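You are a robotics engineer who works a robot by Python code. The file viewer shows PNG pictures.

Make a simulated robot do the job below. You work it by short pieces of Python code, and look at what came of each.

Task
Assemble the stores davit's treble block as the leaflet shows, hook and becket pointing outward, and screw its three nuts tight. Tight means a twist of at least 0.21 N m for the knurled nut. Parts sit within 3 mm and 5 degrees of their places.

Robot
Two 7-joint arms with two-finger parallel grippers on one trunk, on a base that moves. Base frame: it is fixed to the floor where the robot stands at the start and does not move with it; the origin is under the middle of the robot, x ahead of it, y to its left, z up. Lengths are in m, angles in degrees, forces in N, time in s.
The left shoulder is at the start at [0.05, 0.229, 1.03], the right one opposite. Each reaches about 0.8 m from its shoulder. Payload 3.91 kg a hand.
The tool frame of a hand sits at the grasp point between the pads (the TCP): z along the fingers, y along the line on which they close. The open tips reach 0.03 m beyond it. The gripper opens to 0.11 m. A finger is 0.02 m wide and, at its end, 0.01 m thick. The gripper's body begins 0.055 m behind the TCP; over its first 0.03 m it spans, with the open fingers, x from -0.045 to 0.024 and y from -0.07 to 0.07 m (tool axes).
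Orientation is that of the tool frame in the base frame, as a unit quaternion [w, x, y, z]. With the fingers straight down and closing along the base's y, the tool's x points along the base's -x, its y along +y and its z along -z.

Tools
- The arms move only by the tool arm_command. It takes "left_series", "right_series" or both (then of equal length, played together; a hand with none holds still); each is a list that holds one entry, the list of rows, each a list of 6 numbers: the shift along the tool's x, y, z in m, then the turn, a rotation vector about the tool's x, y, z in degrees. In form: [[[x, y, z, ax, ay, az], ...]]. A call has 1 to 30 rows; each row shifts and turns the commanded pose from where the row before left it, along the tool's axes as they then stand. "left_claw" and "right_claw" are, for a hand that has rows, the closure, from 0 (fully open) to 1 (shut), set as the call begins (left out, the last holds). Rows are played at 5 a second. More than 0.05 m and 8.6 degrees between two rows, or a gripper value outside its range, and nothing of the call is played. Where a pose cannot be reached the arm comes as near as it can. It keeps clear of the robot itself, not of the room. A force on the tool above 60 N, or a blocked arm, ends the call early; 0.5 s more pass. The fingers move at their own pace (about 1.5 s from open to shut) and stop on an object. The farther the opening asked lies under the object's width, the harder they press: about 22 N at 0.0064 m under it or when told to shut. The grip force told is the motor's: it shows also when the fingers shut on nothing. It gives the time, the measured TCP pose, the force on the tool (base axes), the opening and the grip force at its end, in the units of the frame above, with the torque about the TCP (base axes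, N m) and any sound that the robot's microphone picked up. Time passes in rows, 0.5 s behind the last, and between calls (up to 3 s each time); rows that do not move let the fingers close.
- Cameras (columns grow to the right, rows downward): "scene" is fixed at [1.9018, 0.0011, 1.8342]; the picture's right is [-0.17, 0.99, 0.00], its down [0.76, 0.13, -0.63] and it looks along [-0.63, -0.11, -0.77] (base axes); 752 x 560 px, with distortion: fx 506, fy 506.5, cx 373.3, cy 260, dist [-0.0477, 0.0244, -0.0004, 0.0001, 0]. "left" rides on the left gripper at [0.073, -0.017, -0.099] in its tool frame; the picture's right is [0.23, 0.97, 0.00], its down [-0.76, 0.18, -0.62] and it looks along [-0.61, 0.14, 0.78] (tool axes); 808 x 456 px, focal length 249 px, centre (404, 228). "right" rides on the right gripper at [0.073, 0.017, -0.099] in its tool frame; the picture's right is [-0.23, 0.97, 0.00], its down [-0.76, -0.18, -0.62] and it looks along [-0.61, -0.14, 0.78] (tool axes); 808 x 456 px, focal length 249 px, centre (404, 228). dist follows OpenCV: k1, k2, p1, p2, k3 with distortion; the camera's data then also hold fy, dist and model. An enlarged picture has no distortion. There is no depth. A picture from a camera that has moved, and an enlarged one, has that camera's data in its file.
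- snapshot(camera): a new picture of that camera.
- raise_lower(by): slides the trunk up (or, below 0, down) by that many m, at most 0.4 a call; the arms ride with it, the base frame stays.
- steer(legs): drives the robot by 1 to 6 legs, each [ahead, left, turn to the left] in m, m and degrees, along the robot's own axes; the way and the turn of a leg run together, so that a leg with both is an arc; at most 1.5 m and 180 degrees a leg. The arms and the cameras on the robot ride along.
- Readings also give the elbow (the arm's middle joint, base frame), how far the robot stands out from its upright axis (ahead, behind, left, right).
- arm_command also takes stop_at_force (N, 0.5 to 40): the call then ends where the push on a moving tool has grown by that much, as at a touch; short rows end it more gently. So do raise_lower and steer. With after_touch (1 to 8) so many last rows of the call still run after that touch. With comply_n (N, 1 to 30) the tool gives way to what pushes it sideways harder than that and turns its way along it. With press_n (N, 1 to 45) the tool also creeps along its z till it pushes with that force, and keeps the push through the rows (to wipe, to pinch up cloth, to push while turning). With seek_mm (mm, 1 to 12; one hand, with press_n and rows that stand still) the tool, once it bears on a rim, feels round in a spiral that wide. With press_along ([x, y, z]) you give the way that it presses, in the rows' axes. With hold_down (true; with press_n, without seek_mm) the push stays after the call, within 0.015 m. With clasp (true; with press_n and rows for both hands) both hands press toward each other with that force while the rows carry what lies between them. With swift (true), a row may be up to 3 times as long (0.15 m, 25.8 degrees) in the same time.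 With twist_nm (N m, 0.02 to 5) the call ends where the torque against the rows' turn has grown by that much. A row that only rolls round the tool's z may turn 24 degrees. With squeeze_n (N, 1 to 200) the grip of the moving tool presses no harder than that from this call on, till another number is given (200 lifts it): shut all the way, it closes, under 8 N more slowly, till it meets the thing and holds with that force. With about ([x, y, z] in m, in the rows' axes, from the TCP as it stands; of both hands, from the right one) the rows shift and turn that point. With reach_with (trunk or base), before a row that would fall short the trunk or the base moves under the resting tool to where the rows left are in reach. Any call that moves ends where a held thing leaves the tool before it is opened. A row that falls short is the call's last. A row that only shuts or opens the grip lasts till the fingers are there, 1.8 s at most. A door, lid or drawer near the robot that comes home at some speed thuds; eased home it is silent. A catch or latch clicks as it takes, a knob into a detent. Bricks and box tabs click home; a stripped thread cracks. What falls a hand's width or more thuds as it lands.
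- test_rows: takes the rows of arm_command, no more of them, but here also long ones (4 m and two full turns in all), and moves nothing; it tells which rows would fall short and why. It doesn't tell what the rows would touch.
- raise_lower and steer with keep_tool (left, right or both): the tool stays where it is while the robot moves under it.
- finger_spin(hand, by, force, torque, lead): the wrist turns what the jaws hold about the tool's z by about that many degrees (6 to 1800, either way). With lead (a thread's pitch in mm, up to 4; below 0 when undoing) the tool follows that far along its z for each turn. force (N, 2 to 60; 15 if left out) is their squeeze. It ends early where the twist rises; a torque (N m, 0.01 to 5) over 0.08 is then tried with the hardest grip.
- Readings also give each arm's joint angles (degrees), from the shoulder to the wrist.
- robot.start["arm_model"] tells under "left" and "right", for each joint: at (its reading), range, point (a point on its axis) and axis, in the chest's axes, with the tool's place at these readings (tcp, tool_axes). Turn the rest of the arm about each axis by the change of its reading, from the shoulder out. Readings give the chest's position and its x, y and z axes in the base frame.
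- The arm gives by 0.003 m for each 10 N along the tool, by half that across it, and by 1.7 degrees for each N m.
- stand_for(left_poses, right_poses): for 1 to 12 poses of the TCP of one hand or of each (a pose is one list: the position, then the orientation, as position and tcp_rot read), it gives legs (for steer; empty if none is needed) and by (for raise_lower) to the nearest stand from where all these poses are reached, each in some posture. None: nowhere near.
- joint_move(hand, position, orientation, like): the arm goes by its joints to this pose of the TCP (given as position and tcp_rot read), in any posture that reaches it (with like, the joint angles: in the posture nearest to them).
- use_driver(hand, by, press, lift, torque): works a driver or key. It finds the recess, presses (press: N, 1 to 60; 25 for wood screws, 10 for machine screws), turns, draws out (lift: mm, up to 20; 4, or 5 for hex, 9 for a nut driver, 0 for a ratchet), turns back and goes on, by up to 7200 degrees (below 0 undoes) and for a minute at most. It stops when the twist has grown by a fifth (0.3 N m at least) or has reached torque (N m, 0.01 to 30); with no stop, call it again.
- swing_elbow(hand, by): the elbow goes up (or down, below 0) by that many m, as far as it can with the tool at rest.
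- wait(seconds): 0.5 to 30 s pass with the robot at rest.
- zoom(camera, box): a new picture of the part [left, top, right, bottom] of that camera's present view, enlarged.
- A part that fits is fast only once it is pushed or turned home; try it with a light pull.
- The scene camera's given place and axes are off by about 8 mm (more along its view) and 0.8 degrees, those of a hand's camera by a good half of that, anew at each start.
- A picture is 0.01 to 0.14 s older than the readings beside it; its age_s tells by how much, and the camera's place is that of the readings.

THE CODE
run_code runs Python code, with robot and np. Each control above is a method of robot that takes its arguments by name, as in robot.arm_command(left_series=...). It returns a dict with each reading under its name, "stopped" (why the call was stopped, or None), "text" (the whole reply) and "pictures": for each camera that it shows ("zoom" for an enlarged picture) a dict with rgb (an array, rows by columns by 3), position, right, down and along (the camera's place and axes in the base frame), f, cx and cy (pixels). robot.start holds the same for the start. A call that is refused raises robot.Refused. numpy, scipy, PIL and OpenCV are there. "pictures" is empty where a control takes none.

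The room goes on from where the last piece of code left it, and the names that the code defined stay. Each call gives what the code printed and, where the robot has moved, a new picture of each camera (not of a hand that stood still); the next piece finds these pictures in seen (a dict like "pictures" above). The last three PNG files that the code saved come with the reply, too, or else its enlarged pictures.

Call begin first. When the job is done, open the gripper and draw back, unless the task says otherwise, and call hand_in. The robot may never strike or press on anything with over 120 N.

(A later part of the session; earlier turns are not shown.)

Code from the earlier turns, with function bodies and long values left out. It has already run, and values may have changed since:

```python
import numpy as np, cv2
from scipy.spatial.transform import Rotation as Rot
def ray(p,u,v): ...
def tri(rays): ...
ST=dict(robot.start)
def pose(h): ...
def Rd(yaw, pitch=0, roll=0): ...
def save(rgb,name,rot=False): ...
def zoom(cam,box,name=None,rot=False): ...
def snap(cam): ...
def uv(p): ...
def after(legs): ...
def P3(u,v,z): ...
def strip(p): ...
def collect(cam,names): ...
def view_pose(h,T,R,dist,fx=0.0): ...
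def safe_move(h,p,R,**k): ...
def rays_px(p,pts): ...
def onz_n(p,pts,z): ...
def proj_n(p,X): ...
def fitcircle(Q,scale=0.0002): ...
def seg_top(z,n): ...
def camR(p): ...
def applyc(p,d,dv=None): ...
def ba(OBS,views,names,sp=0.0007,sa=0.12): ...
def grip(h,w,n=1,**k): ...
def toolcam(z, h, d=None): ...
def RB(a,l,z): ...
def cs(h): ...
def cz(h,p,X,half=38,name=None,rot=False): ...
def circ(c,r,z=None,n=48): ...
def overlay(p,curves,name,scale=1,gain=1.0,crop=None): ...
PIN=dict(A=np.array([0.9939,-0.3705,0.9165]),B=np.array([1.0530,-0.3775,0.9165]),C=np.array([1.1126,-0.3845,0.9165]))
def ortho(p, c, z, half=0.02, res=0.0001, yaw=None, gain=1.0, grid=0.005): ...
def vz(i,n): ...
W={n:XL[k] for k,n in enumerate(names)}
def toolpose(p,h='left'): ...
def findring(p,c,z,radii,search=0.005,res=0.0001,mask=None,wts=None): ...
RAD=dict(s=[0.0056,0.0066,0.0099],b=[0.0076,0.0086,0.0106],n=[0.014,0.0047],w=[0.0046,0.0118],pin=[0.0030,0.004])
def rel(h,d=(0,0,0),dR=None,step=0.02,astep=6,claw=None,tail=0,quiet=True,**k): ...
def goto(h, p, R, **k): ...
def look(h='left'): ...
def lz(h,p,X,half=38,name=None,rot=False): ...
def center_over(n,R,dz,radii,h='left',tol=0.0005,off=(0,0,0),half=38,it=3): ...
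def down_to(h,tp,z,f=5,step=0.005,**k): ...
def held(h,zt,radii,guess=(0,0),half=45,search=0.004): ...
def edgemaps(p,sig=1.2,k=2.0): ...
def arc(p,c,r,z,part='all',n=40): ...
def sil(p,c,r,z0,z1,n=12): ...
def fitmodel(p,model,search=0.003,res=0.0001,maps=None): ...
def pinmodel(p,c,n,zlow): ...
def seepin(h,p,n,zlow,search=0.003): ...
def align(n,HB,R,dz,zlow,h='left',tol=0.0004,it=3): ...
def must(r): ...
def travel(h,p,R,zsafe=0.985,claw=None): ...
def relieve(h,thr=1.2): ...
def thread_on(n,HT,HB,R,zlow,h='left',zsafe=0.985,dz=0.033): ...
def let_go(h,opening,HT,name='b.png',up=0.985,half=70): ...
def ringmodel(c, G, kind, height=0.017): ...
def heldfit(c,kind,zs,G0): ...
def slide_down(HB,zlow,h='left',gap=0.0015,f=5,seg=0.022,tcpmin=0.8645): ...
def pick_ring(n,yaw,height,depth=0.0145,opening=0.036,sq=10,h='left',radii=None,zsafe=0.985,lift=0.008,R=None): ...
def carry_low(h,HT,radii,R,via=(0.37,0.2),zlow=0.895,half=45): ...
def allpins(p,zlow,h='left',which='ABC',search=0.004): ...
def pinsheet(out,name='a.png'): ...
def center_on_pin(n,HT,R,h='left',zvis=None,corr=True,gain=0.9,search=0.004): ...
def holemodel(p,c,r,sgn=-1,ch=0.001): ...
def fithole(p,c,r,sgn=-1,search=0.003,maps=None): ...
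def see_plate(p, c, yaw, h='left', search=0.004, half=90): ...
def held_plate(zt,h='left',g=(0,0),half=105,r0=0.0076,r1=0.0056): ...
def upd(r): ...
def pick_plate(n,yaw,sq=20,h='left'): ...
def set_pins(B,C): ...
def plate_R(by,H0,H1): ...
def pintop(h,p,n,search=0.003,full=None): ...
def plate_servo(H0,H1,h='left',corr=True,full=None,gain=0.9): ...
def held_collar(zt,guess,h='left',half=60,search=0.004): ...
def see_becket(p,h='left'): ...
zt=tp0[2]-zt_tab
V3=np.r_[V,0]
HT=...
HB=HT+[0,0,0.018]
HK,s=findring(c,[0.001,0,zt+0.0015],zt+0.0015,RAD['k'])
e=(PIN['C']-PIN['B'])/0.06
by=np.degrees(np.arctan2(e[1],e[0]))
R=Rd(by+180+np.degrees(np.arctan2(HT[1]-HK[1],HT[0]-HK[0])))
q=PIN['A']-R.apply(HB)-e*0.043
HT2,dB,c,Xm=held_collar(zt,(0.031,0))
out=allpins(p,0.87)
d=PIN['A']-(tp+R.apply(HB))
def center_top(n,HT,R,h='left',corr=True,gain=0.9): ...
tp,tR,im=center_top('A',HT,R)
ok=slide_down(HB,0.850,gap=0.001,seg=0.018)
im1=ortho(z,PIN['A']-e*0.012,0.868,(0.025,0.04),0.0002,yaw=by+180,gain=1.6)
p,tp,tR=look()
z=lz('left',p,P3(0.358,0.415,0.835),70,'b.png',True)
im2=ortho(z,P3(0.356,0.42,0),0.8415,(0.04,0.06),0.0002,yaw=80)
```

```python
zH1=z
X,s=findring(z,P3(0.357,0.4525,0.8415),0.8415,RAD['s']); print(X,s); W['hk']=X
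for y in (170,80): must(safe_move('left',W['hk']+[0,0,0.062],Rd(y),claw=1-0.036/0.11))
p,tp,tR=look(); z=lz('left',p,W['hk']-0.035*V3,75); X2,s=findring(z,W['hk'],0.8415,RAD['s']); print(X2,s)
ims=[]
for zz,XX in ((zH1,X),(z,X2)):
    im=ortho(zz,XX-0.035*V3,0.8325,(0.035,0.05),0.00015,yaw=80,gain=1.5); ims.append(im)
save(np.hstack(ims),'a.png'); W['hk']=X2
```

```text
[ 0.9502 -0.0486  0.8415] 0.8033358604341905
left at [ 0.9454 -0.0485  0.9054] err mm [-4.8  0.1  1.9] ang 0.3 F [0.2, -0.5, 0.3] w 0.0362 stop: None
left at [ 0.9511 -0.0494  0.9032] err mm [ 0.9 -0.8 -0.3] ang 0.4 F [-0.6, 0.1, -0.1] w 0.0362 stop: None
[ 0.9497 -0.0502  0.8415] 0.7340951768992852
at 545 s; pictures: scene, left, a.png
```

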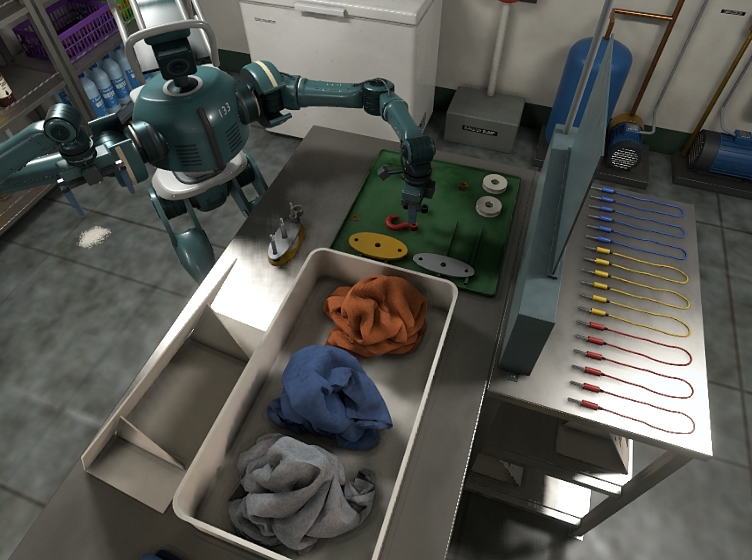

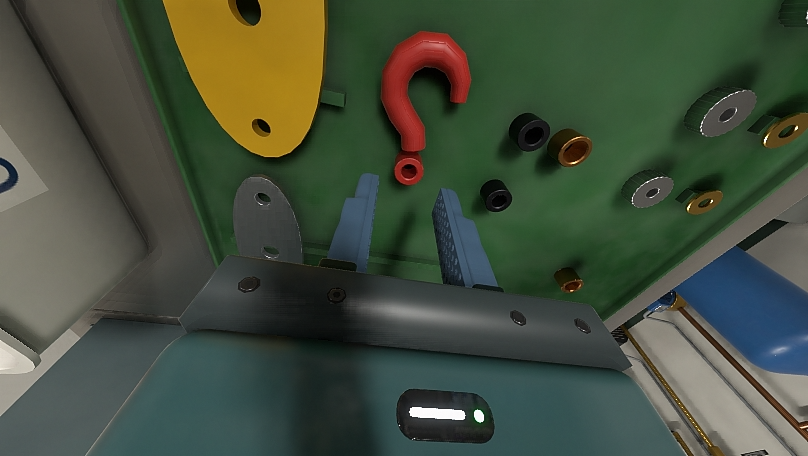

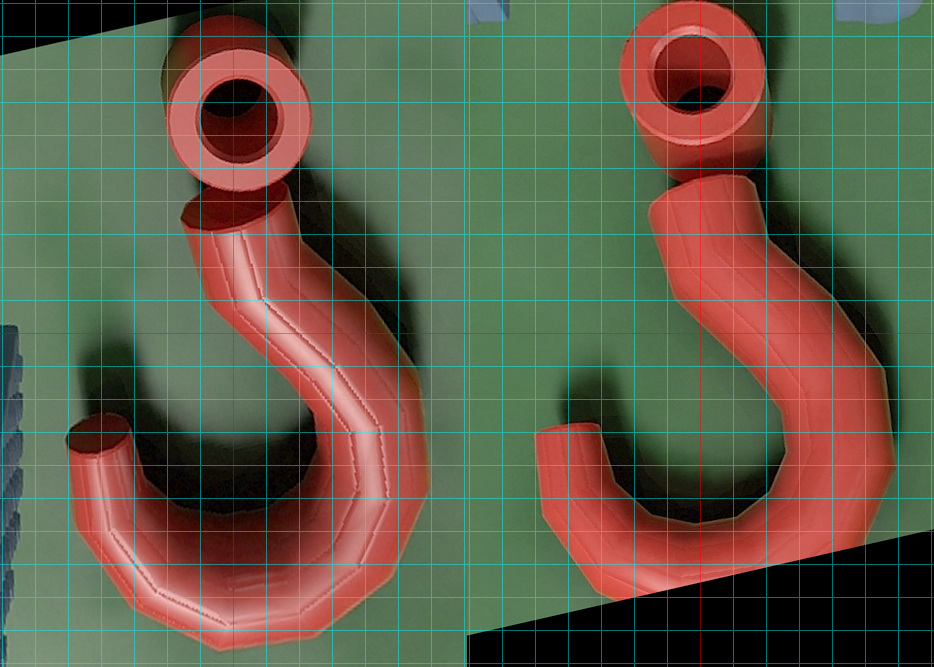

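```python
R=Rd(80.5); W['hk'][2]=0.8412
z,tp=center_over('hk',R,0.045,RAD['s'],tol=0.0008,it=2)
must(rel('left',(0,0,W['hk'][2]+0.034-tp[2]),step=0.005,stop_at_force=4))
z,tp=center_over('hk',R,0.034,RAD['s'],it=1)
must(down_to('left',tp,0.8552,f=3,step=0.002))
grip('left',0.0,n=6)
p,tp0,tR0=look(); zt=tp0[2]-W['hk'][2]
def hook_view(zt):
    p,tp,tR=look(); z=lz('left',p,tp+tR.apply([0.035,0,zt]),105); c=toolcam(z,'left')
    HT,s=findring(c,[0,0,zt],zt,RAD['s'],0.004)
    im=c['rgb'].astype(float); m=((im[...,0]>1.6*im[...,1])&(im[...,0]>30)).astype(np.uint8)
    ys,xs=np.nonzero(m); Q=onz_n(c,np.c_[xs,ys],zt+0.009); Q=Q[Q[:,0]>0.03]
    print('eye',(HT*1000).round(1),'score %.2f'%s,'bowl x max %.1f  y range %.1f %.1f'%(np.percentile(Q[:,0],99.9)*1000,np.percentile(Q[:,1],0.1)*1000,np.percentile(Q[:,1],99.9)*1000),ST['left_mean force'],ST['left_ft_torque'],ST['left_grip_width'])
    return HT,c,Q
HT,c0,Q0=hook_view(zt)
must(rel('left',(0,0,0.005),step=0.003)); upd(robot.wait(seconds=1))
HT,c1,Q1=hook_view(zt)
upd(robot.wait(seconds=3))
HT,c2,Q2=hook_view(zt)
save(np.hstack([ortho(c,[0.035,0,0],zt+0.009,(0.035,0.055),0.00025,yaw=0,gain=1.5) for c in (c0,c1,c2)]),'a.png')
```

```text
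hk [949.6522 -49.9669 841.2   ] score 0.65 d [ -2.2  -0.2 -16.7] ang 0.44
hk [949.5522 -47.6669 841.2   ] score 0.68 d [ 0.4  0.3 -1.9] ang 0.25
hk [948.7522 -47.5669 841.2   ] score 0.60 d [-0.1  1.6  1.3] ang 0.26
left at [0.9492, -0.0458, 0.855] F [1.0, -0.8, -0.4] None w 0.0362 stop: None
left grip 0.0205 force 21.6 None
eye [ 2.1 -0.3 14.6] score 0.60 bowl x max 78.0  y range -29.2 112.9 [0.02, 0.36, 0.28] [0.03, -0.02, 0.02] 0.0205
eye [ 2.1 -0.3 14.6] score 0.62 bowl x max 78.0  y range -29.2 112.7 [-0.41, 0.39, -1.93] [0.1, 0.01, 0.01] 0.0205
eye [ 2.1 -0.3 14.6] score 0.62 bowl x max 78.0  y range -29.3 112.7 [0.02, -0.12, -1.72] [0.1, 0.0, 0.03] 0.0205
at 560 s; pictures: scene, left, a.png
```

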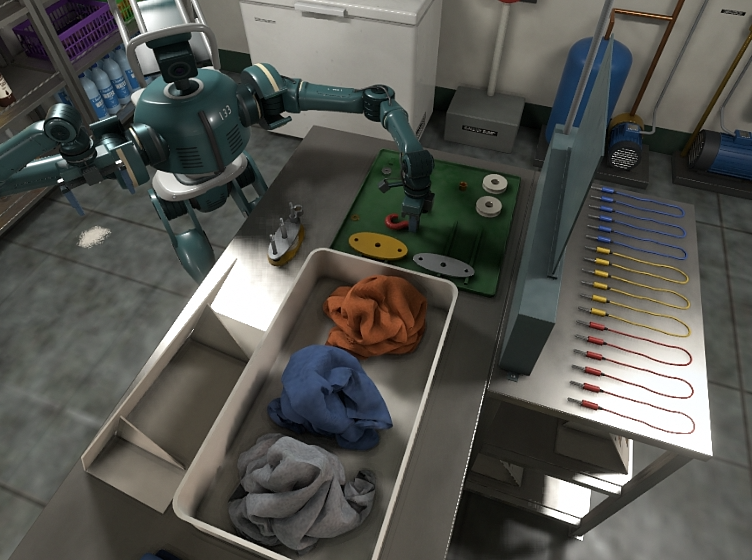

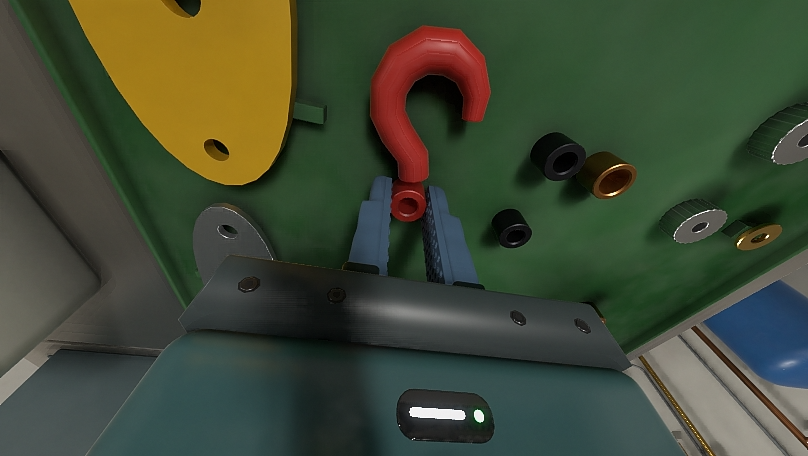

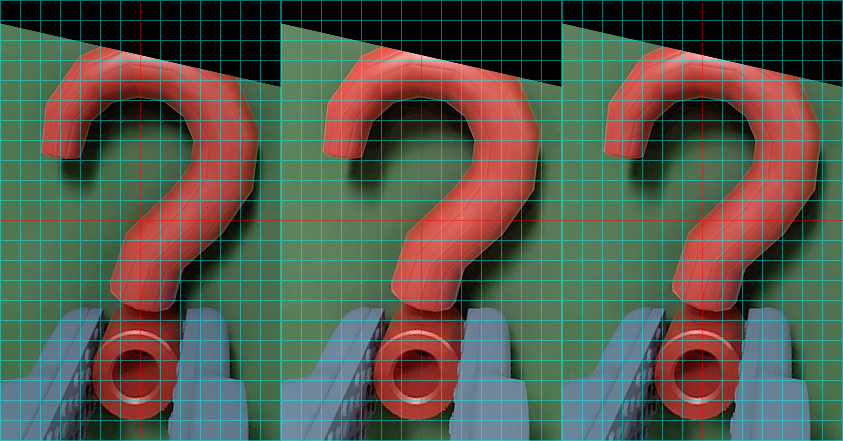

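```python
HB=HT+[0,0,0.018]
must(rel('left',(0,0,0.03),step=0.01))
must(safe_move('left',P3(0.37,0.33,0.89),Rd(110),step=0.015,astep=4))
must(safe_move('left',P3(0.42,0.235,0.89),Rd(172),step=0.015,astep=4))
HT2,c,Q=hook_view(zt)
must(rel('left',(0,0,0.075),step=0.01))
pT1,tp,tR=look(); save(pT1['rgb'],'a.png')
must(safe_move('left',P3(0.555,0.185,0.965),Rd(172),step=0.012))
pT2,tp,tR=look(); out=allpins(pT2,0.87); pinsheet(out,'b.png'); print(ST['left_joint angles'])
```

```text
left at [ 0.941  -0.1744  0.8914] err mm [-0.7 -3.1  1.4] ang 0.2 F [-1.0, -0.8, -2.2] w 0.0205 stop: None
left at [ 0.9736 -0.2742  0.8887] err mm [-0.8 -0.7 -1.3] ang 0.6 F [0.5, -0.2, -1.3] w 0.0205 stop: None
eye [ 3.6 -0.2 14.6] score 0.38 bowl x max 75.7  y range -80.2 14.6 [0.25, 0.38, -1.93] [0.01, 0.11, -0.02] 0.0205
left at [ 1.1006 -0.3455  0.9632] err mm [ 1.9  0.7 -1.8] ang 0.2 F [-0.6, 0.6, -2.2] w 0.0205 stop: None
A (np.float64(423.0), np.float64(286.0)) [ 1.7 -1.5  0. ] score 0.24
B (np.float64(444.0), np.float64(239.0)) [-1.5  1.2  0. ] score 0.14
C (np.float64(474.0), np.float64(171.0)) [ 0.1 -0.6  0. ] score 0.68
[100.5, 19.6, -82.2, 90.7, -79.9, 101.1, 19.8]
at 573 s; pictures: scene, left, a.png, b.png
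```

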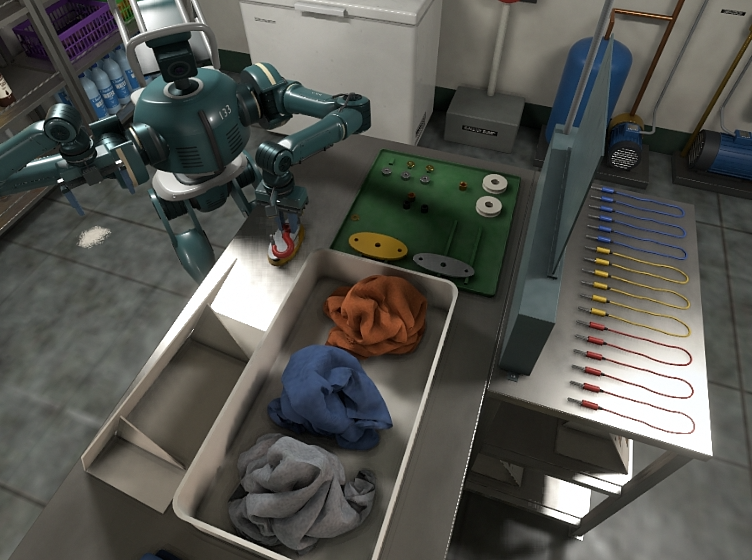

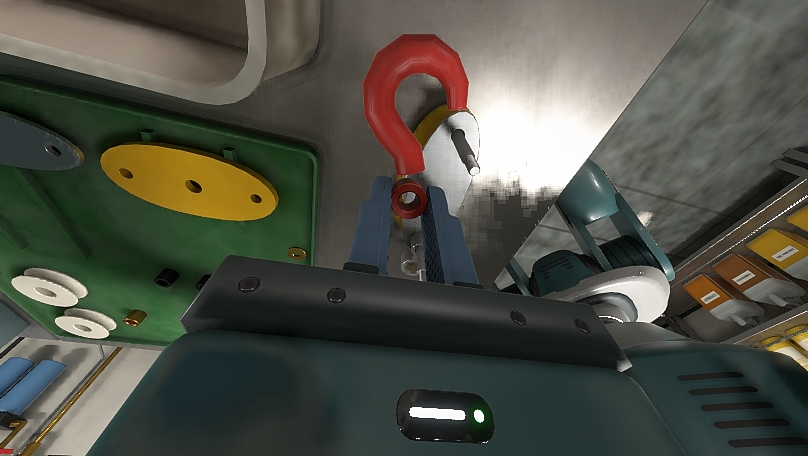

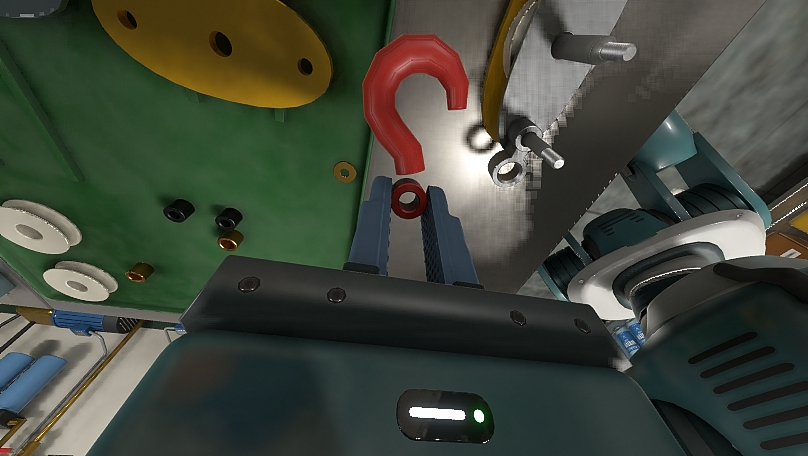

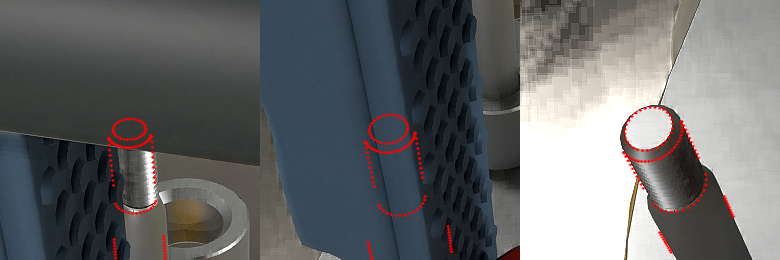

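```python
HT,c,Q=hook_view(zt)
HTb,dB,cc,Xm=held_collar(zt,(0.003,0),half=45)
d,s,Xo=fitmodel(cc,[arc(cc,HTb,.0056,zt+.017,'far')],0.005); print(d,s)
im1=ortho(c,[0.035,0,0],zt+0.009,(0.045,0.055),0.00025,yaw=0,gain=1.5)
im2=overlay(cc,[circ(HTb,.0066),circ(HTb,.010),Xo],None,1,1.8,(230,10,590,451))
save(np.hstack([im1,im2]),'a.png')
zs=zoom('scene',[250,200,320,275],'b.png')
```

```text
eye [ 3.6 -0.2 14.6] score 0.30 bowl x max 75.7  y range -32.6 14.5 [-0.01, -0.08, -1.71] [0.05, 0.12, 0.04] 0.0205
held [ 5.9  -0.6  14.55] score 0.50
  bore bottom offset [ 0.6 -2.   0. ] 0.17
[-0.0015 -0.0049  0.    ] 0.2667269117179931
at 574 s; pictures: scene, a.png, b.png
```

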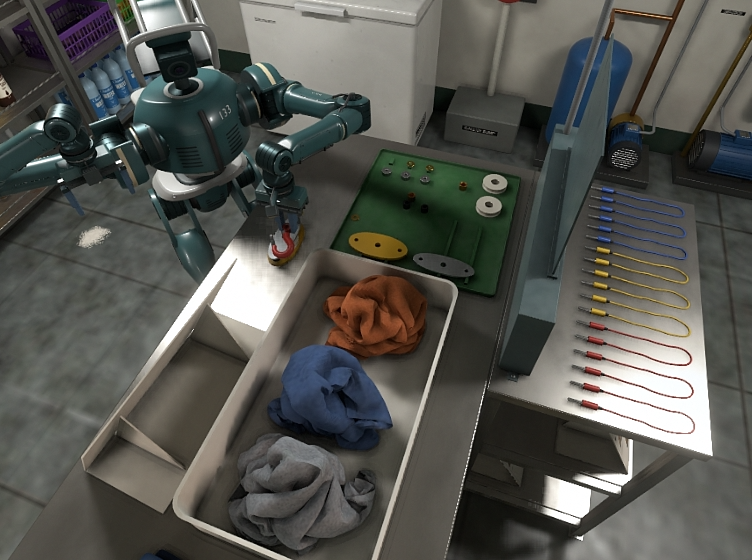

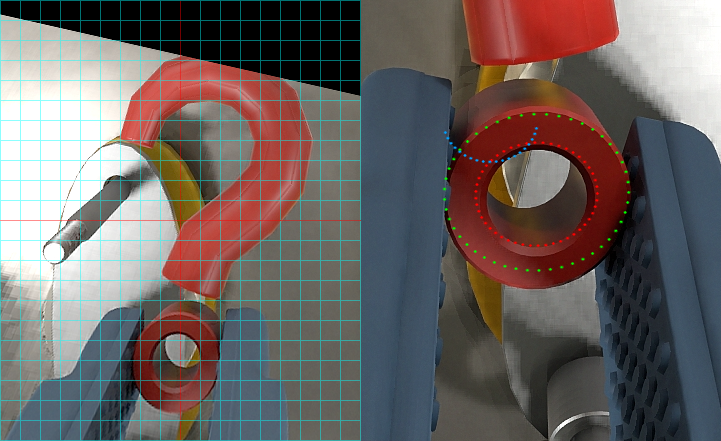

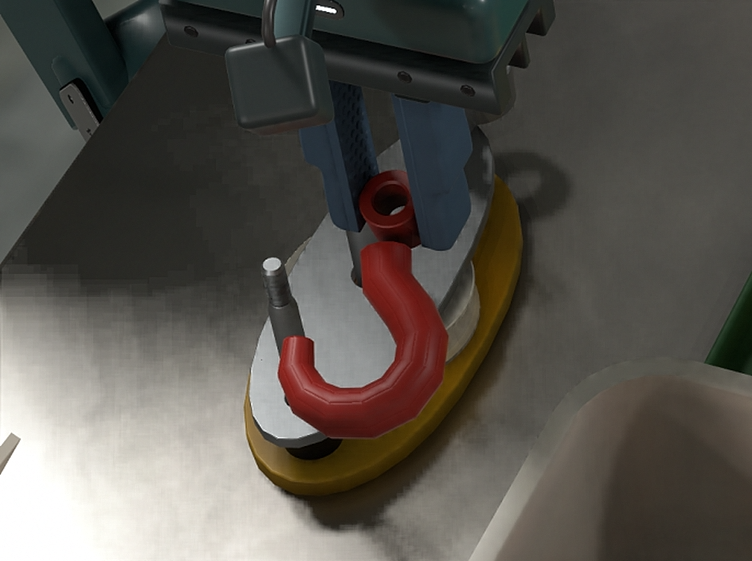

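```python
must(rel('left',np.array([0,0,0.012])+0.02*V3,step=0.008))
must(safe_move('left',P3(0.33,0.195,0.972),Rd(168),step=0.012))
must(rel('left',(0,0,-0.085),step=0.01,stop_at_force=4))
p,tp,tR=look()
r=down_to('left',tp,0.851,f=5,step=0.002)
p,tp,tR=look(); print(tp,ST['left_mean force'])
HT,c,Q=hook_view(tp[2]-0.8377)
save(ortho(c,[0.035,0,0],HT[2]+0.009,(0.045,0.055),0.00025,yaw=0,gain=1.5),'a.png')
```

```text
left at [ 0.8789 -0.3012  0.9715] err mm [ 0.1 -3.9 -0.5] ang 0.2 F [0.7, -0.1, -2.2] w 0.0205 stop: None
left at [0.8794, -0.2982, 0.8521] F [0.0, 0.0, 0.5] None w 0.0195 stop: stopped in row 19 (left hand): the force on the tool changed by as much as was asked; the commanded pose now lies on the row's line, as far along as the tool got
[ 0.8803 -0.2989  0.8522] [0.24, 0.5, 0.36]
eye [ 2.5 -0.4 14.5] score 0.53 bowl x max 73.7  y range -47.6 3.7 [0.39, 0.33, 0.61] [0.0, -0.04, 0.02] 0.0195
at 590 s; pictures: scene, left, a.png
```

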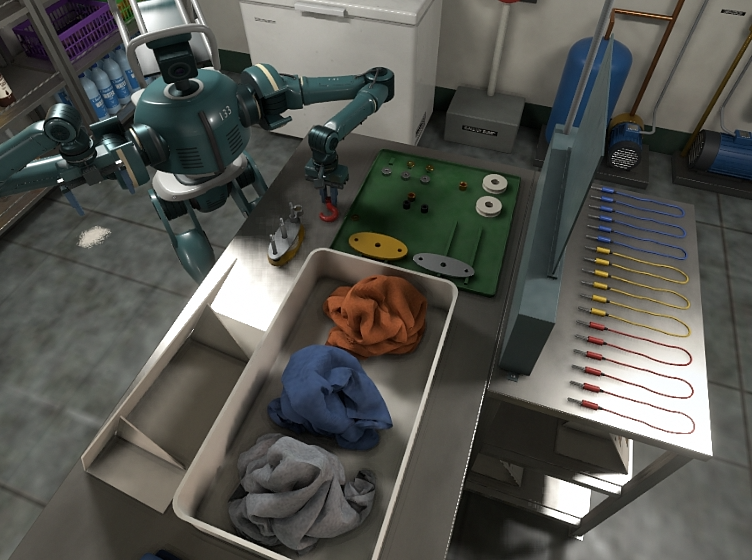

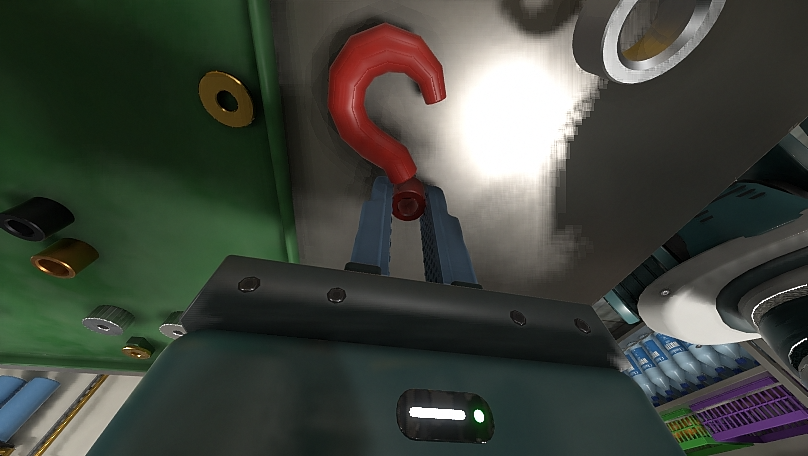

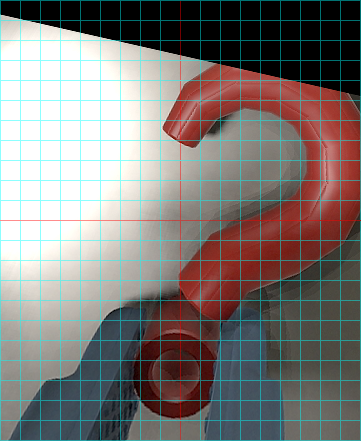

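```python
zt=HT[2]
def hook_view(zt,show=None):
    p,tp,tR=look(); z=lz('left',p,tp+tR.apply([0.04,-0.01,zt]),125); c=toolcam(z,'left')
    HT,s=findring(c,[0.002,0,zt],zt,RAD['s'],0.004)
    im=c['rgb'].astype(float); m=((im[...,0]>1.7*im[...,1])&(im[...,0]>30)&(im[...,1]<1.25*im[...,2]+6)).astype(np.uint8)
    m=cv2.morphologyEx(m,cv2.MORPH_OPEN,np.ones((3,3),np.uint8))
    ys,xs=np.nonzero(m); Q=onz_n(c,np.c_[xs,ys],zt+0.009); rr=np.linalg.norm(Q[:,:2]-HT[:2],axis=1); Q=Q[(rr>0.03)&(rr<0.09)]
    cen=Q[:,:2].mean(0)-HT[:2]
    print('eye',(HT*1000).round(1),'score %.2f'%s,'bowl centroid r %.1f ang %.1f n %d'%(np.linalg.norm(cen)*1000,np.degrees(np.arctan2(cen[1],cen[0])),len(Q)),ST['left_mean force'],ST['left_grip_width'])
    return HT,c,Q
HT,c0,Q=hook_view(zt)
must(rel('left',(0,0,0.012),step=0.004))
HT,c,Q=hook_view(zt)
for i in range(3):
    must(rel('left',-0.015*V3,Rot.from_euler('z',-25,degrees=True),step=0.01,astep=4))
    must(rel('left',(0,0,0.02),step=0.01))
    must(rel('left',0.015*V3,Rot.from_euler('z',25,degrees=True),step=0.01,astep=4))
    must(rel('left',(0,0,-0.02),step=0.01))
    HT,c,Q=hook_view(zt)
save(np.hstack([ortho(k,[0.035,-0.015,0],zt+0.009,(0.045,0.055),0.00025,yaw=0,gain=1.5) for k in (c0,c)]),'a.png')
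```

```text
eye [ 2.3 -0.5 14.5] score 0.53 bowl centroid r 59.7 ang -26.0 n 26793 [0.86, 0.69, 0.26] 0.0195
eye [ 2.3 -0.5 14.5] score 0.53 bowl centroid r 59.6 ang -26.0 n 26782 [-0.01, 0.46, -1.58] 0.0195
eye [ 2.3 -0.5 14.5] score 0.53 bowl centroid r 59.6 ang -26.1 n 26768 [-0.15, 0.31, -2.0] 0.0195
eye [ 2.3 -0.5 14.5] score 0.55 bowl centroid r 59.6 ang -26.1 n 26708 [0.4, 0.11, -2.05] 0.0195
eye [ 2.3 -0.5 14.5] score 0.54 bowl centroid r 59.6 ang -26.1 n 26682 [-0.54, -0.36, -1.61] 0.0195
at 610 s; pictures: scene, left, a.png
```

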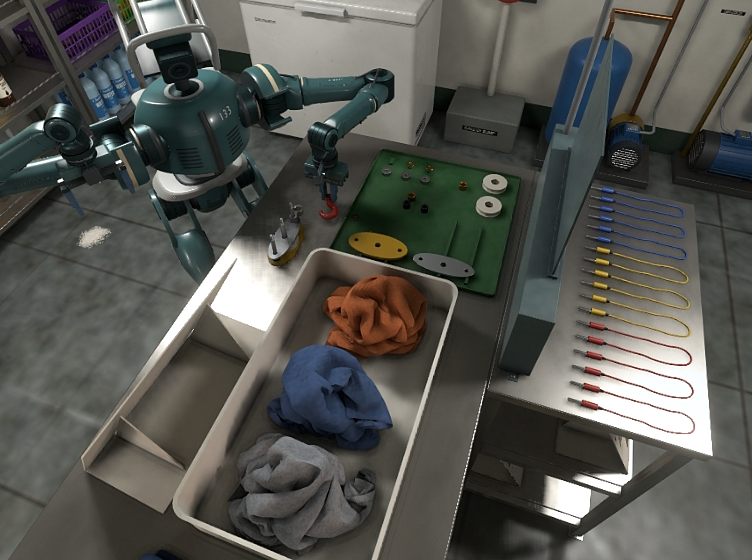

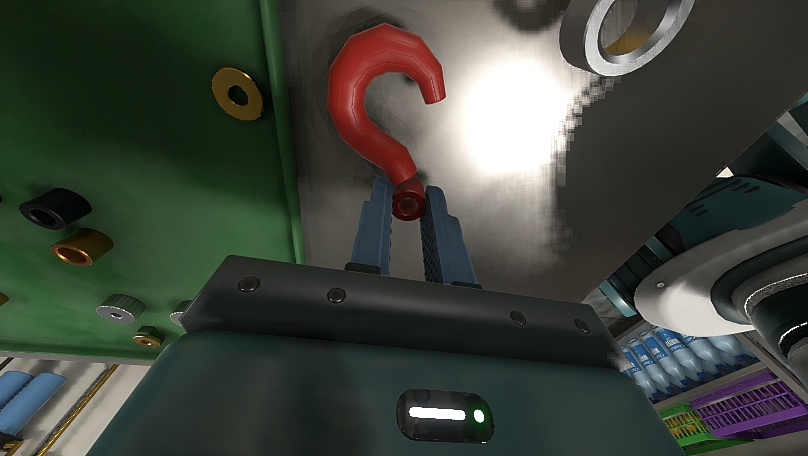

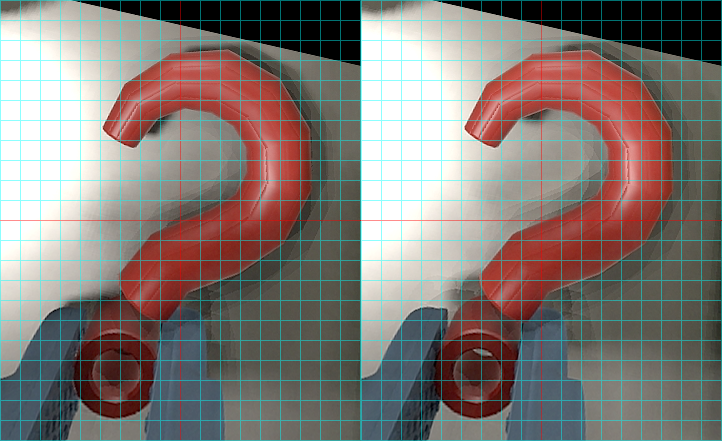

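```python
def redmask(c,cen,zz,yaw,half=0.095,res=0.0004):
    im=ortho(c,cen,zz,half,res,yaw=yaw,gain=1.0,grid=0).astype(float)
    val=im.sum(2)>0; m=(im[...,0]>1.4*im[...,1])&(im[...,1]<1.15*im[...,2]+8)&(im[...,0]>50)
    n=im.shape[0]//2; yy,xx=np.mgrid[-n:n+1,-n:n+1]; val&=np.hypot(xx,yy)*res>0.028
    return m,val
mT,vT=redmask(c2,[0.0021,-0.0003,0],0.0146+0.009,0)
def hook_angle(c,HT):
    sc=[]
    angs=np.arange(-40,10,0.25)
    for a in angs:
        m,v=redmask(c,HT,HT[2]+0.009,a); k=v&vT; sc.append((m&mT&k).sum()/max(1,((m|mT)&k).sum()))
    i=int(np.argmax(sc)); print('hook angle in tool',angs[i],'iou %.2f'%sc[i]); return angs[i]
ha=hook_angle(c,HT); HB=HT+[0,0,0.018]
R=Rd(by+180+ha); dirw=R.apply([np.cos(np.radians(ha)),np.sin(np.radians(ha)),0]); print(dirw,e)
must(rel('left',(0,0,0.03),step=0.01))
must(safe_move('left',P3(0.335,0.20,0.895),R,step=0.01,astep=4))
must(rel('left',(0,0,0.07),step=0.01))
must(safe_move('left',P3(0.555,0.175,0.965),R,step=0.012))
HT2,c,Q=hook_view(zt)
p,tp,tR=look(); out=allpins(p,0.87,which='C'); pinsheet(out,'b.png')
print('tub rim',tri([ray(pT2,266,40),ray(snap('scene'),308.5,262)]))
```

```text
hook angle in tool -21.5 iou 0.92
[ 0.9901 -0.1407  0.    ] [ 0.9901 -0.1407  0.    ]
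left at [ 0.8845 -0.2924  0.8958] err mm [-0.1  0.8  0.8] ang 0.5 F [0.2, 0.0, -1.5] w 0.0195 stop: None
left at [ 1.0974 -0.3573  0.9648] err mm [ 0.4 -1.3 -0.2] ang 0.4 F [0.2, 0.0, -2.8] w 0.0195 stop: None
eye [ 2.3 -0.6 14.5] score 0.50 bowl centroid r 59.6 ang -26.0 n 27078 [0.39, 0.12, -1.77] 0.0195
C (np.float64(447.0), np.float64(146.0)) [-0.1 -0.8  0. ] score 0.73
tub rim (array([ 1.1732, -0.2723,  0.904 ]), [0.006963366996146499, 0.006963366996146117])
at 620 s; pictures: scene, left, b.png
```

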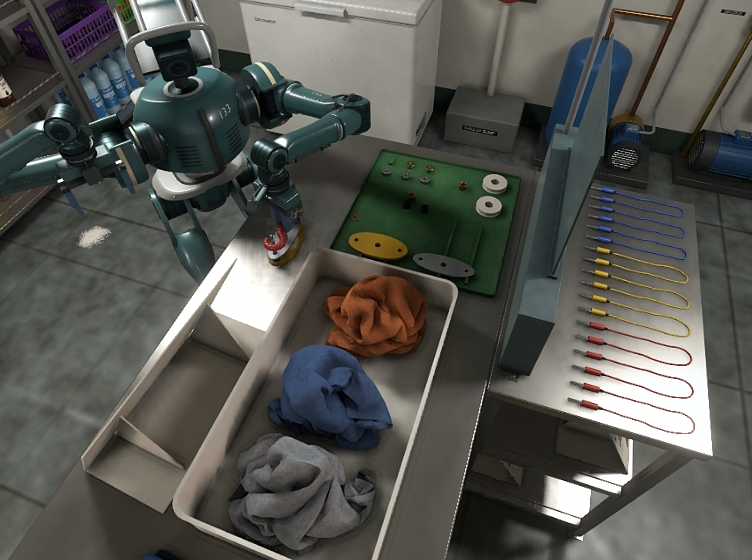

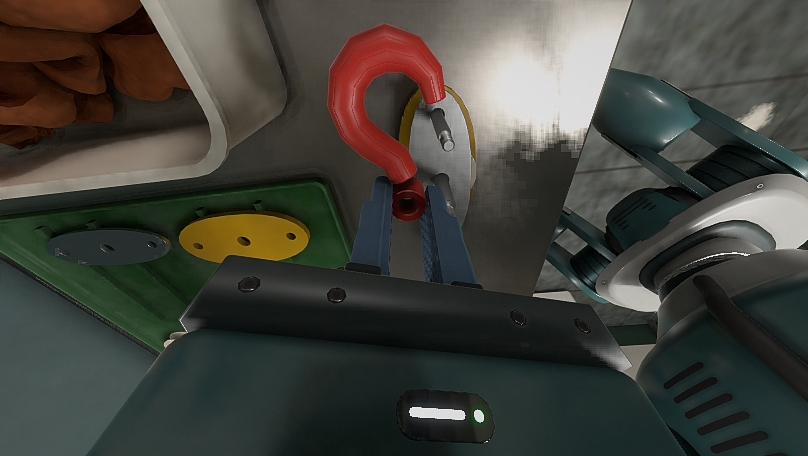

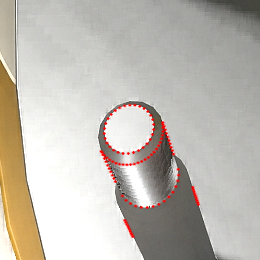

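```python
def thread_side(n,HT,HB,R,zlow,h='left',depth=0.016,pre=0.006):
    # called with the part hovering beside the pin, the pin's top in view
    p,tp,tR=look(h); must(rel(h,(0,0,PIN[n][2]+pre-(tp+R.apply(HB))[2]),R*tR.inv(),step=0.005,stop_at_force=3))
    p,tp,tR=look(h); X,s,z,Xm=seepin(h,p,n,zlow,0.004); print(n,((X-PIN[n])*1000).round(1),'score %.2f'%s)
    if s<0.35: save(overlay(z,[Xm],None),'a.png'); raise Exception('weak fit')
    PIN[n]=X; d=X-(tp+R.apply(HB)); print('cross',d*1000)
    must(rel(h,(d[0],d[1],0),R*tR.inv(),step=0.006))
    must(rel(h,(0,0,d[2]-depth),step=0.003,stop_at_force=3,quiet=False))
    return center_top(n,HT,R,h)
PIN['C']=out['C'][0]
tp,tR,im=thread_side('C',HT,HB,R,0.87); save(im,'a.png')
ok=slide_down(HB,0.851,gap=0.002,seg=0.016)
p,tp,tR=look(); print(ok,tp+tR.apply(HB),ST['left_mean force'],np.degrees((tR*R.inv()).as_rotvec()))
HT2,c,Q=hook_view(zt)
zs=zoom('scene',[250,210,320,280],'b.png')
```

```text
C [-0.1  0.7  0. ] score 0.69
cross [ 12.2365 -32.0512  -2.6999]
left at [1.1093, -0.387, 0.9355] F [1.0, -0.3, -1.9] None w 0.0195 stop: stopped in row 7 (left hand): the force on the tool changed by as much as was asked; the commanded pose now lies on the row's line, as far along as the tool got
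Traceback (most recent call last):
  File "code88", line 12, in <module>
    tp,tR,im=thread_side('C',HT,HB,R,0.87); save(im,'a.png')
             ~~~~~~~~~~~^^^^^^^^^^^^^^^^^^
  File "code88", line 9, in thread_side
    must(rel(h,(0,0,d[2]-depth),step=0.003,stop_at_force=3,quiet=False))
    ~~~~^^^^^^^^^^^^^^^^^^^^^^^^^^^^^^^^^^^^^^^^^^^^^^^^^^^^^^^^^^^^^^^^
  File "code39", line 5, in must
    if r is None or r['stopped']: raise Exception('stopped: %s'%(None if r is None else r['stopped']))
                                  ^^^^^^^^^^^^^^^^^^^^^^^^^^^^^^^^^^^^^^^^^^^^^^^^^^^^^^^^^^^^^^^^^^^^
Exception: stopped: stopped in row 7 (left hand): the force on the tool changed by as much as was asked; the commanded pose now lies on the row's line, as far along as the tool got
at 626 s; pictures: scene, left, 1149_zoom.png
```

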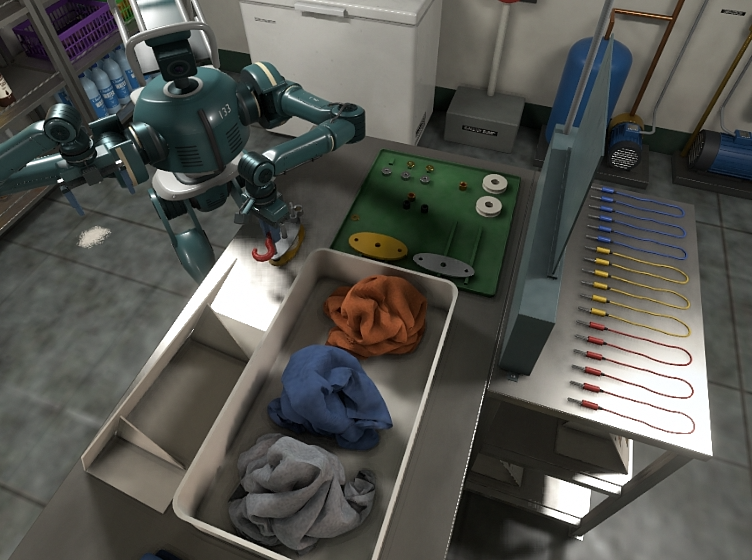

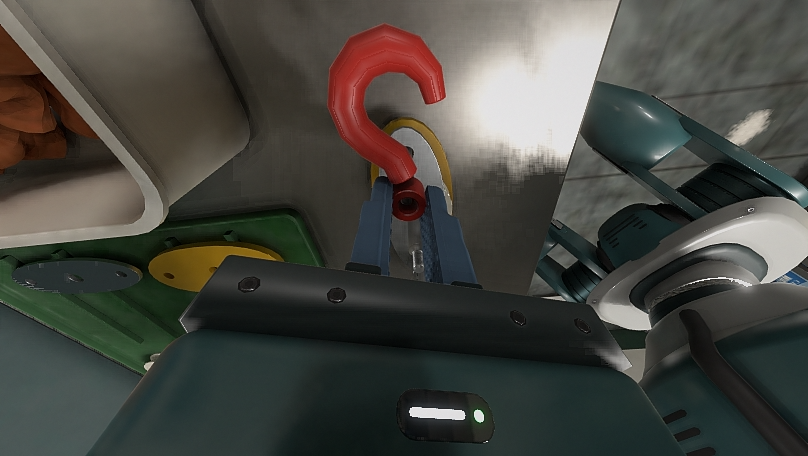

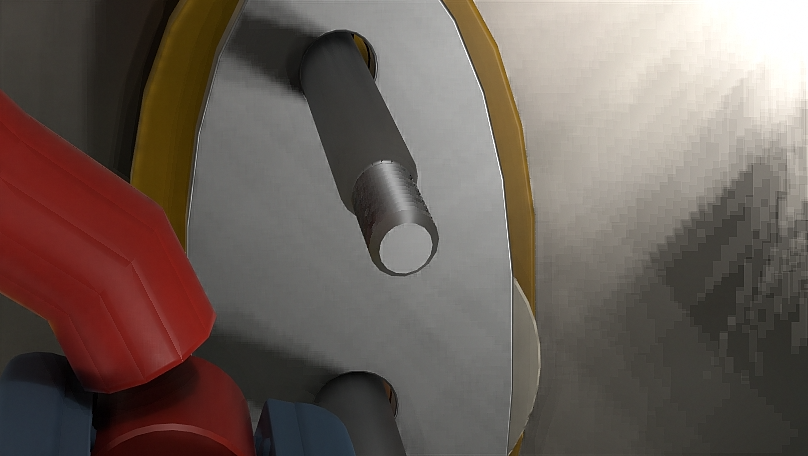

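```python
HT2,c,Q=hook_view(zt)
p,tp,tR=look(); z=lz('left',p,PIN['C'],38)
X,s,z2,Xm=pintop('left',p,'C'); print((X-(tp+tR.apply(HT)))*1000,s)
save(np.hstack([overlay(z2,[],None,2,2.5,(304,128,504,328))[::-1,::-1],overlay(z2,[Xm],None,2,2.5,(304,128,504,328))[::-1,::-1]]),'a.png')
```

```text
eye [ 2.2 -0.6 14.5] score 0.50 bowl centroid r 59.7 ang -26.0 n 27095 [0.0, -1.12, -2.18] 0.0195
[ 0.8711 -0.2251 -4.4286] 0.3757523098010182
at 627 s; pictures: scene, a.png
```

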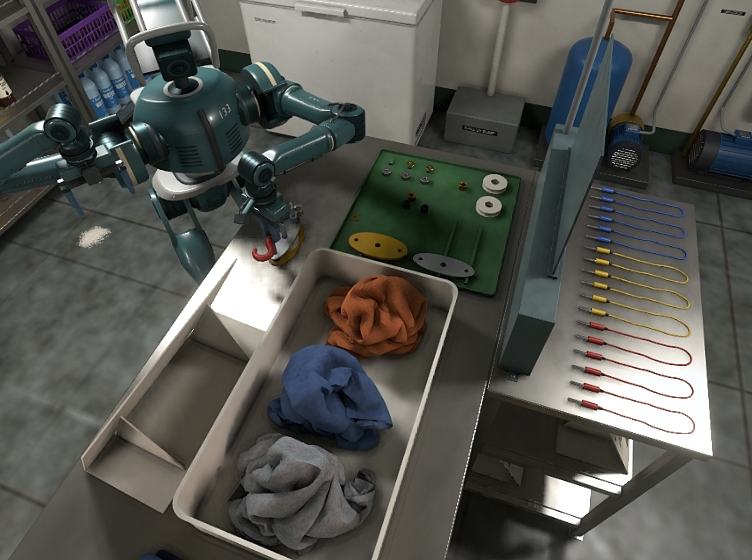

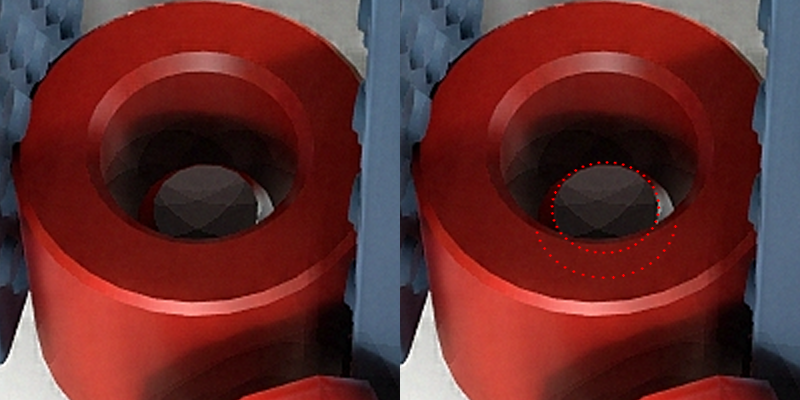

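```python
must(rel('left',(0.0007,-0.0003,0)))
ok=slide_down(HB,0.851,gap=0.002,seg=0.012)
p,tp,tR=look(); print(ok,tp+tR.apply(HB),ST['left_mean force'],np.degrees((tR*R.inv()).as_rotvec()))
HT2,c,Q=hook_view(zt)
zs=zoom('scene',[250,210,320,280],'b.png')
```

```text
left at [1.1096, -0.3877, 0.9231] F [3.0, -0.5, -0.7] [1.35, -0.9, -1.52] w 0.0195 stop: None
relieve [ 2.67 -0.26  0.  ] [ 0.4806 -0.0468  0.    ]
left at [1.1104, -0.3875, 0.9133] F [-2.8, -0.9, -1.4] [-2.44, -0.84, -0.97] w 0.0195 stop: None
relieve [-2.84 -0.39  0.  ] [-0.5112 -0.0702  0.    ]
left at [1.111, -0.3873, 0.8985] F [0.1, -0.3, -1.3] [0.28, -0.33, -2.22] w 0.0195 stop: None
left at [1.1104, -0.3875, 0.8854] F [1.7, -1.6, -1.8] [1.98, -1.89, -1.69] w 0.0195 stop: None
True [ 1.112  -0.3889  0.8534] [1.54, -2.0, -1.6] [-0.2198  0.0008  0.1268]
eye [ 2.3 -0.5 14.5] score 0.40 bowl centroid r 59.5 ang -26.2 n 26864 [1.92, -1.49, -2.18] 0.0195
at 638 s; pictures: scene, left, b.png
```

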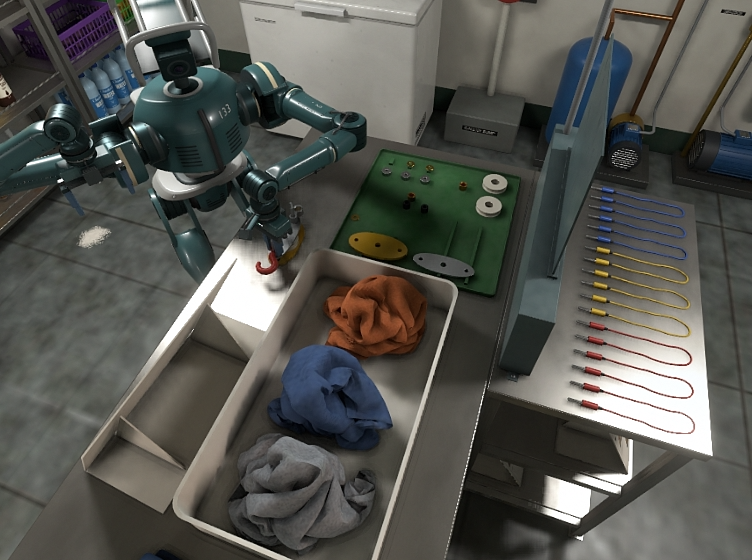

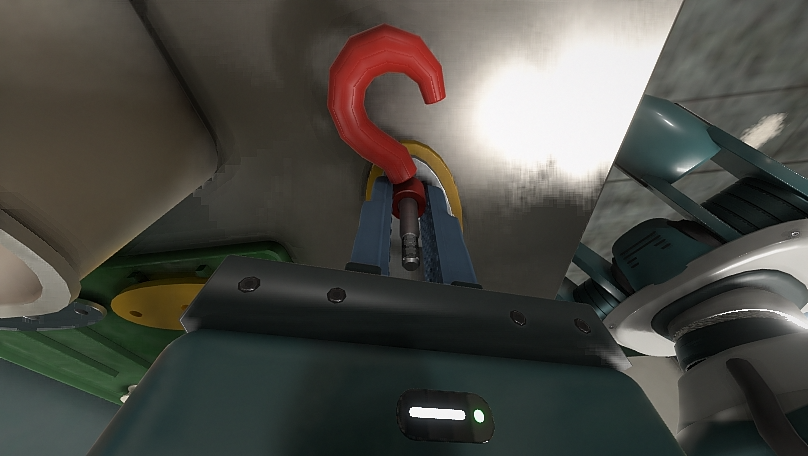

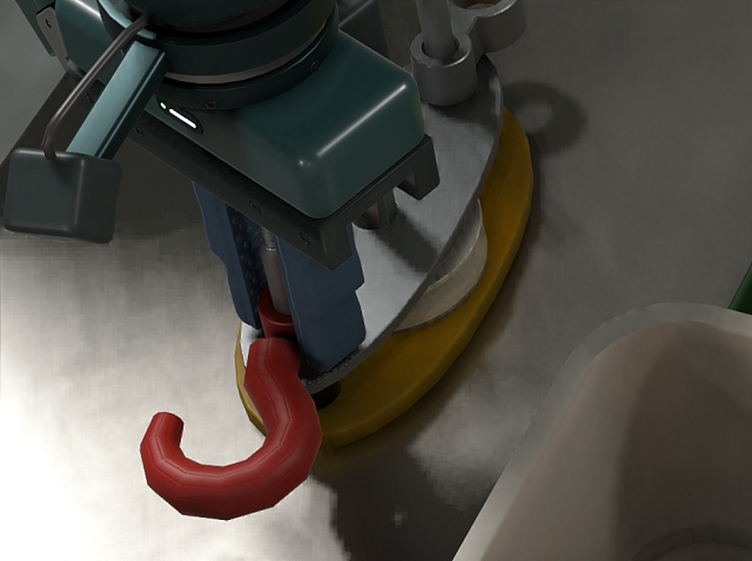

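```python
must(rel('left',(0.0003,-0.0003,0)))
r=rel('left',(0,0,-0.005),step=0.001,stop_at_force=3.5,quiet=False)
p,tp,tR=look(); print('seat',tp+tR.apply(HB),ST['left_mean force'])
grip('left',0.036)
must(rel('left',(0,0,0.085),step=0.015,stop_at_force=8))
must(safe_move('left',P3(0.56,0.15,1.0),Rd(82),claw=0))
def survey(zlow,name='a.png',zp=0.86):
    p,tp,tR=look(); out=allpins(p,zlow); e=None
    A,B,C=[out[n][0] for n in 'ABC']; e=(C-A)/np.linalg.norm(C-A); m=(A+B+C)/3
    PIN['A'],PIN['B'],PIN['C']=m-0.06*e,m,m+0.06*e; y=np.degrees(np.arctan2(e[1],e[0])); print('base',m,uv(m),'yaw %.2f'%y,'AC %.1f'%(np.linalg.norm(C-A)*1000))
    z=lz('left',p,m+e*0.02+[0,0,-0.05],95)
    if name: save(ortho(z,m+e*0.02,zp,(0.135,0.05),0.0003,yaw=y+90,gain=1.4,grid=0.01),name)
    return e,y,z
e,by,z=survey(0.872)
zs=zoom('scene',[250,200,330,280],'b.png')
```

```text
left at [1.1089, -0.3879, 0.8827] F [-0.2, -0.3, -2.1] None w 0.0195 stop: stopped in row 6 (left hand): the force on the tool changed by as much as was asked; the commanded pose now lies on the row's line, as far along as the tool got
seat [ 1.1122 -0.3888  0.8502] [-0.1, 0.22, -2.06]
left grip 0.0364 force 0.0 None
left at [ 1.0963 -0.3815  0.9999] err mm [-1.2  0.  -0.1] ang 0.2 F [-0.1, 0.5, -0.9] w 0.11 stop: None
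A (np.float64(528.0), np.float64(182.0)) [ 0.5 -0.4  0. ] score 0.54
B (np.float64(460.0), np.float64(167.0)) [ 0.  -0.2  0. ] score 0.42
C (np.float64(386.0), np.float64(151.0)) [0.  0.1 0. ] score 0.64
base [ 1.0526 -0.3795  0.9165] [0.5154 0.1442] yaw -8.00 AC 119.2
at 648 s; pictures: scene, left, a.png, b.png
```

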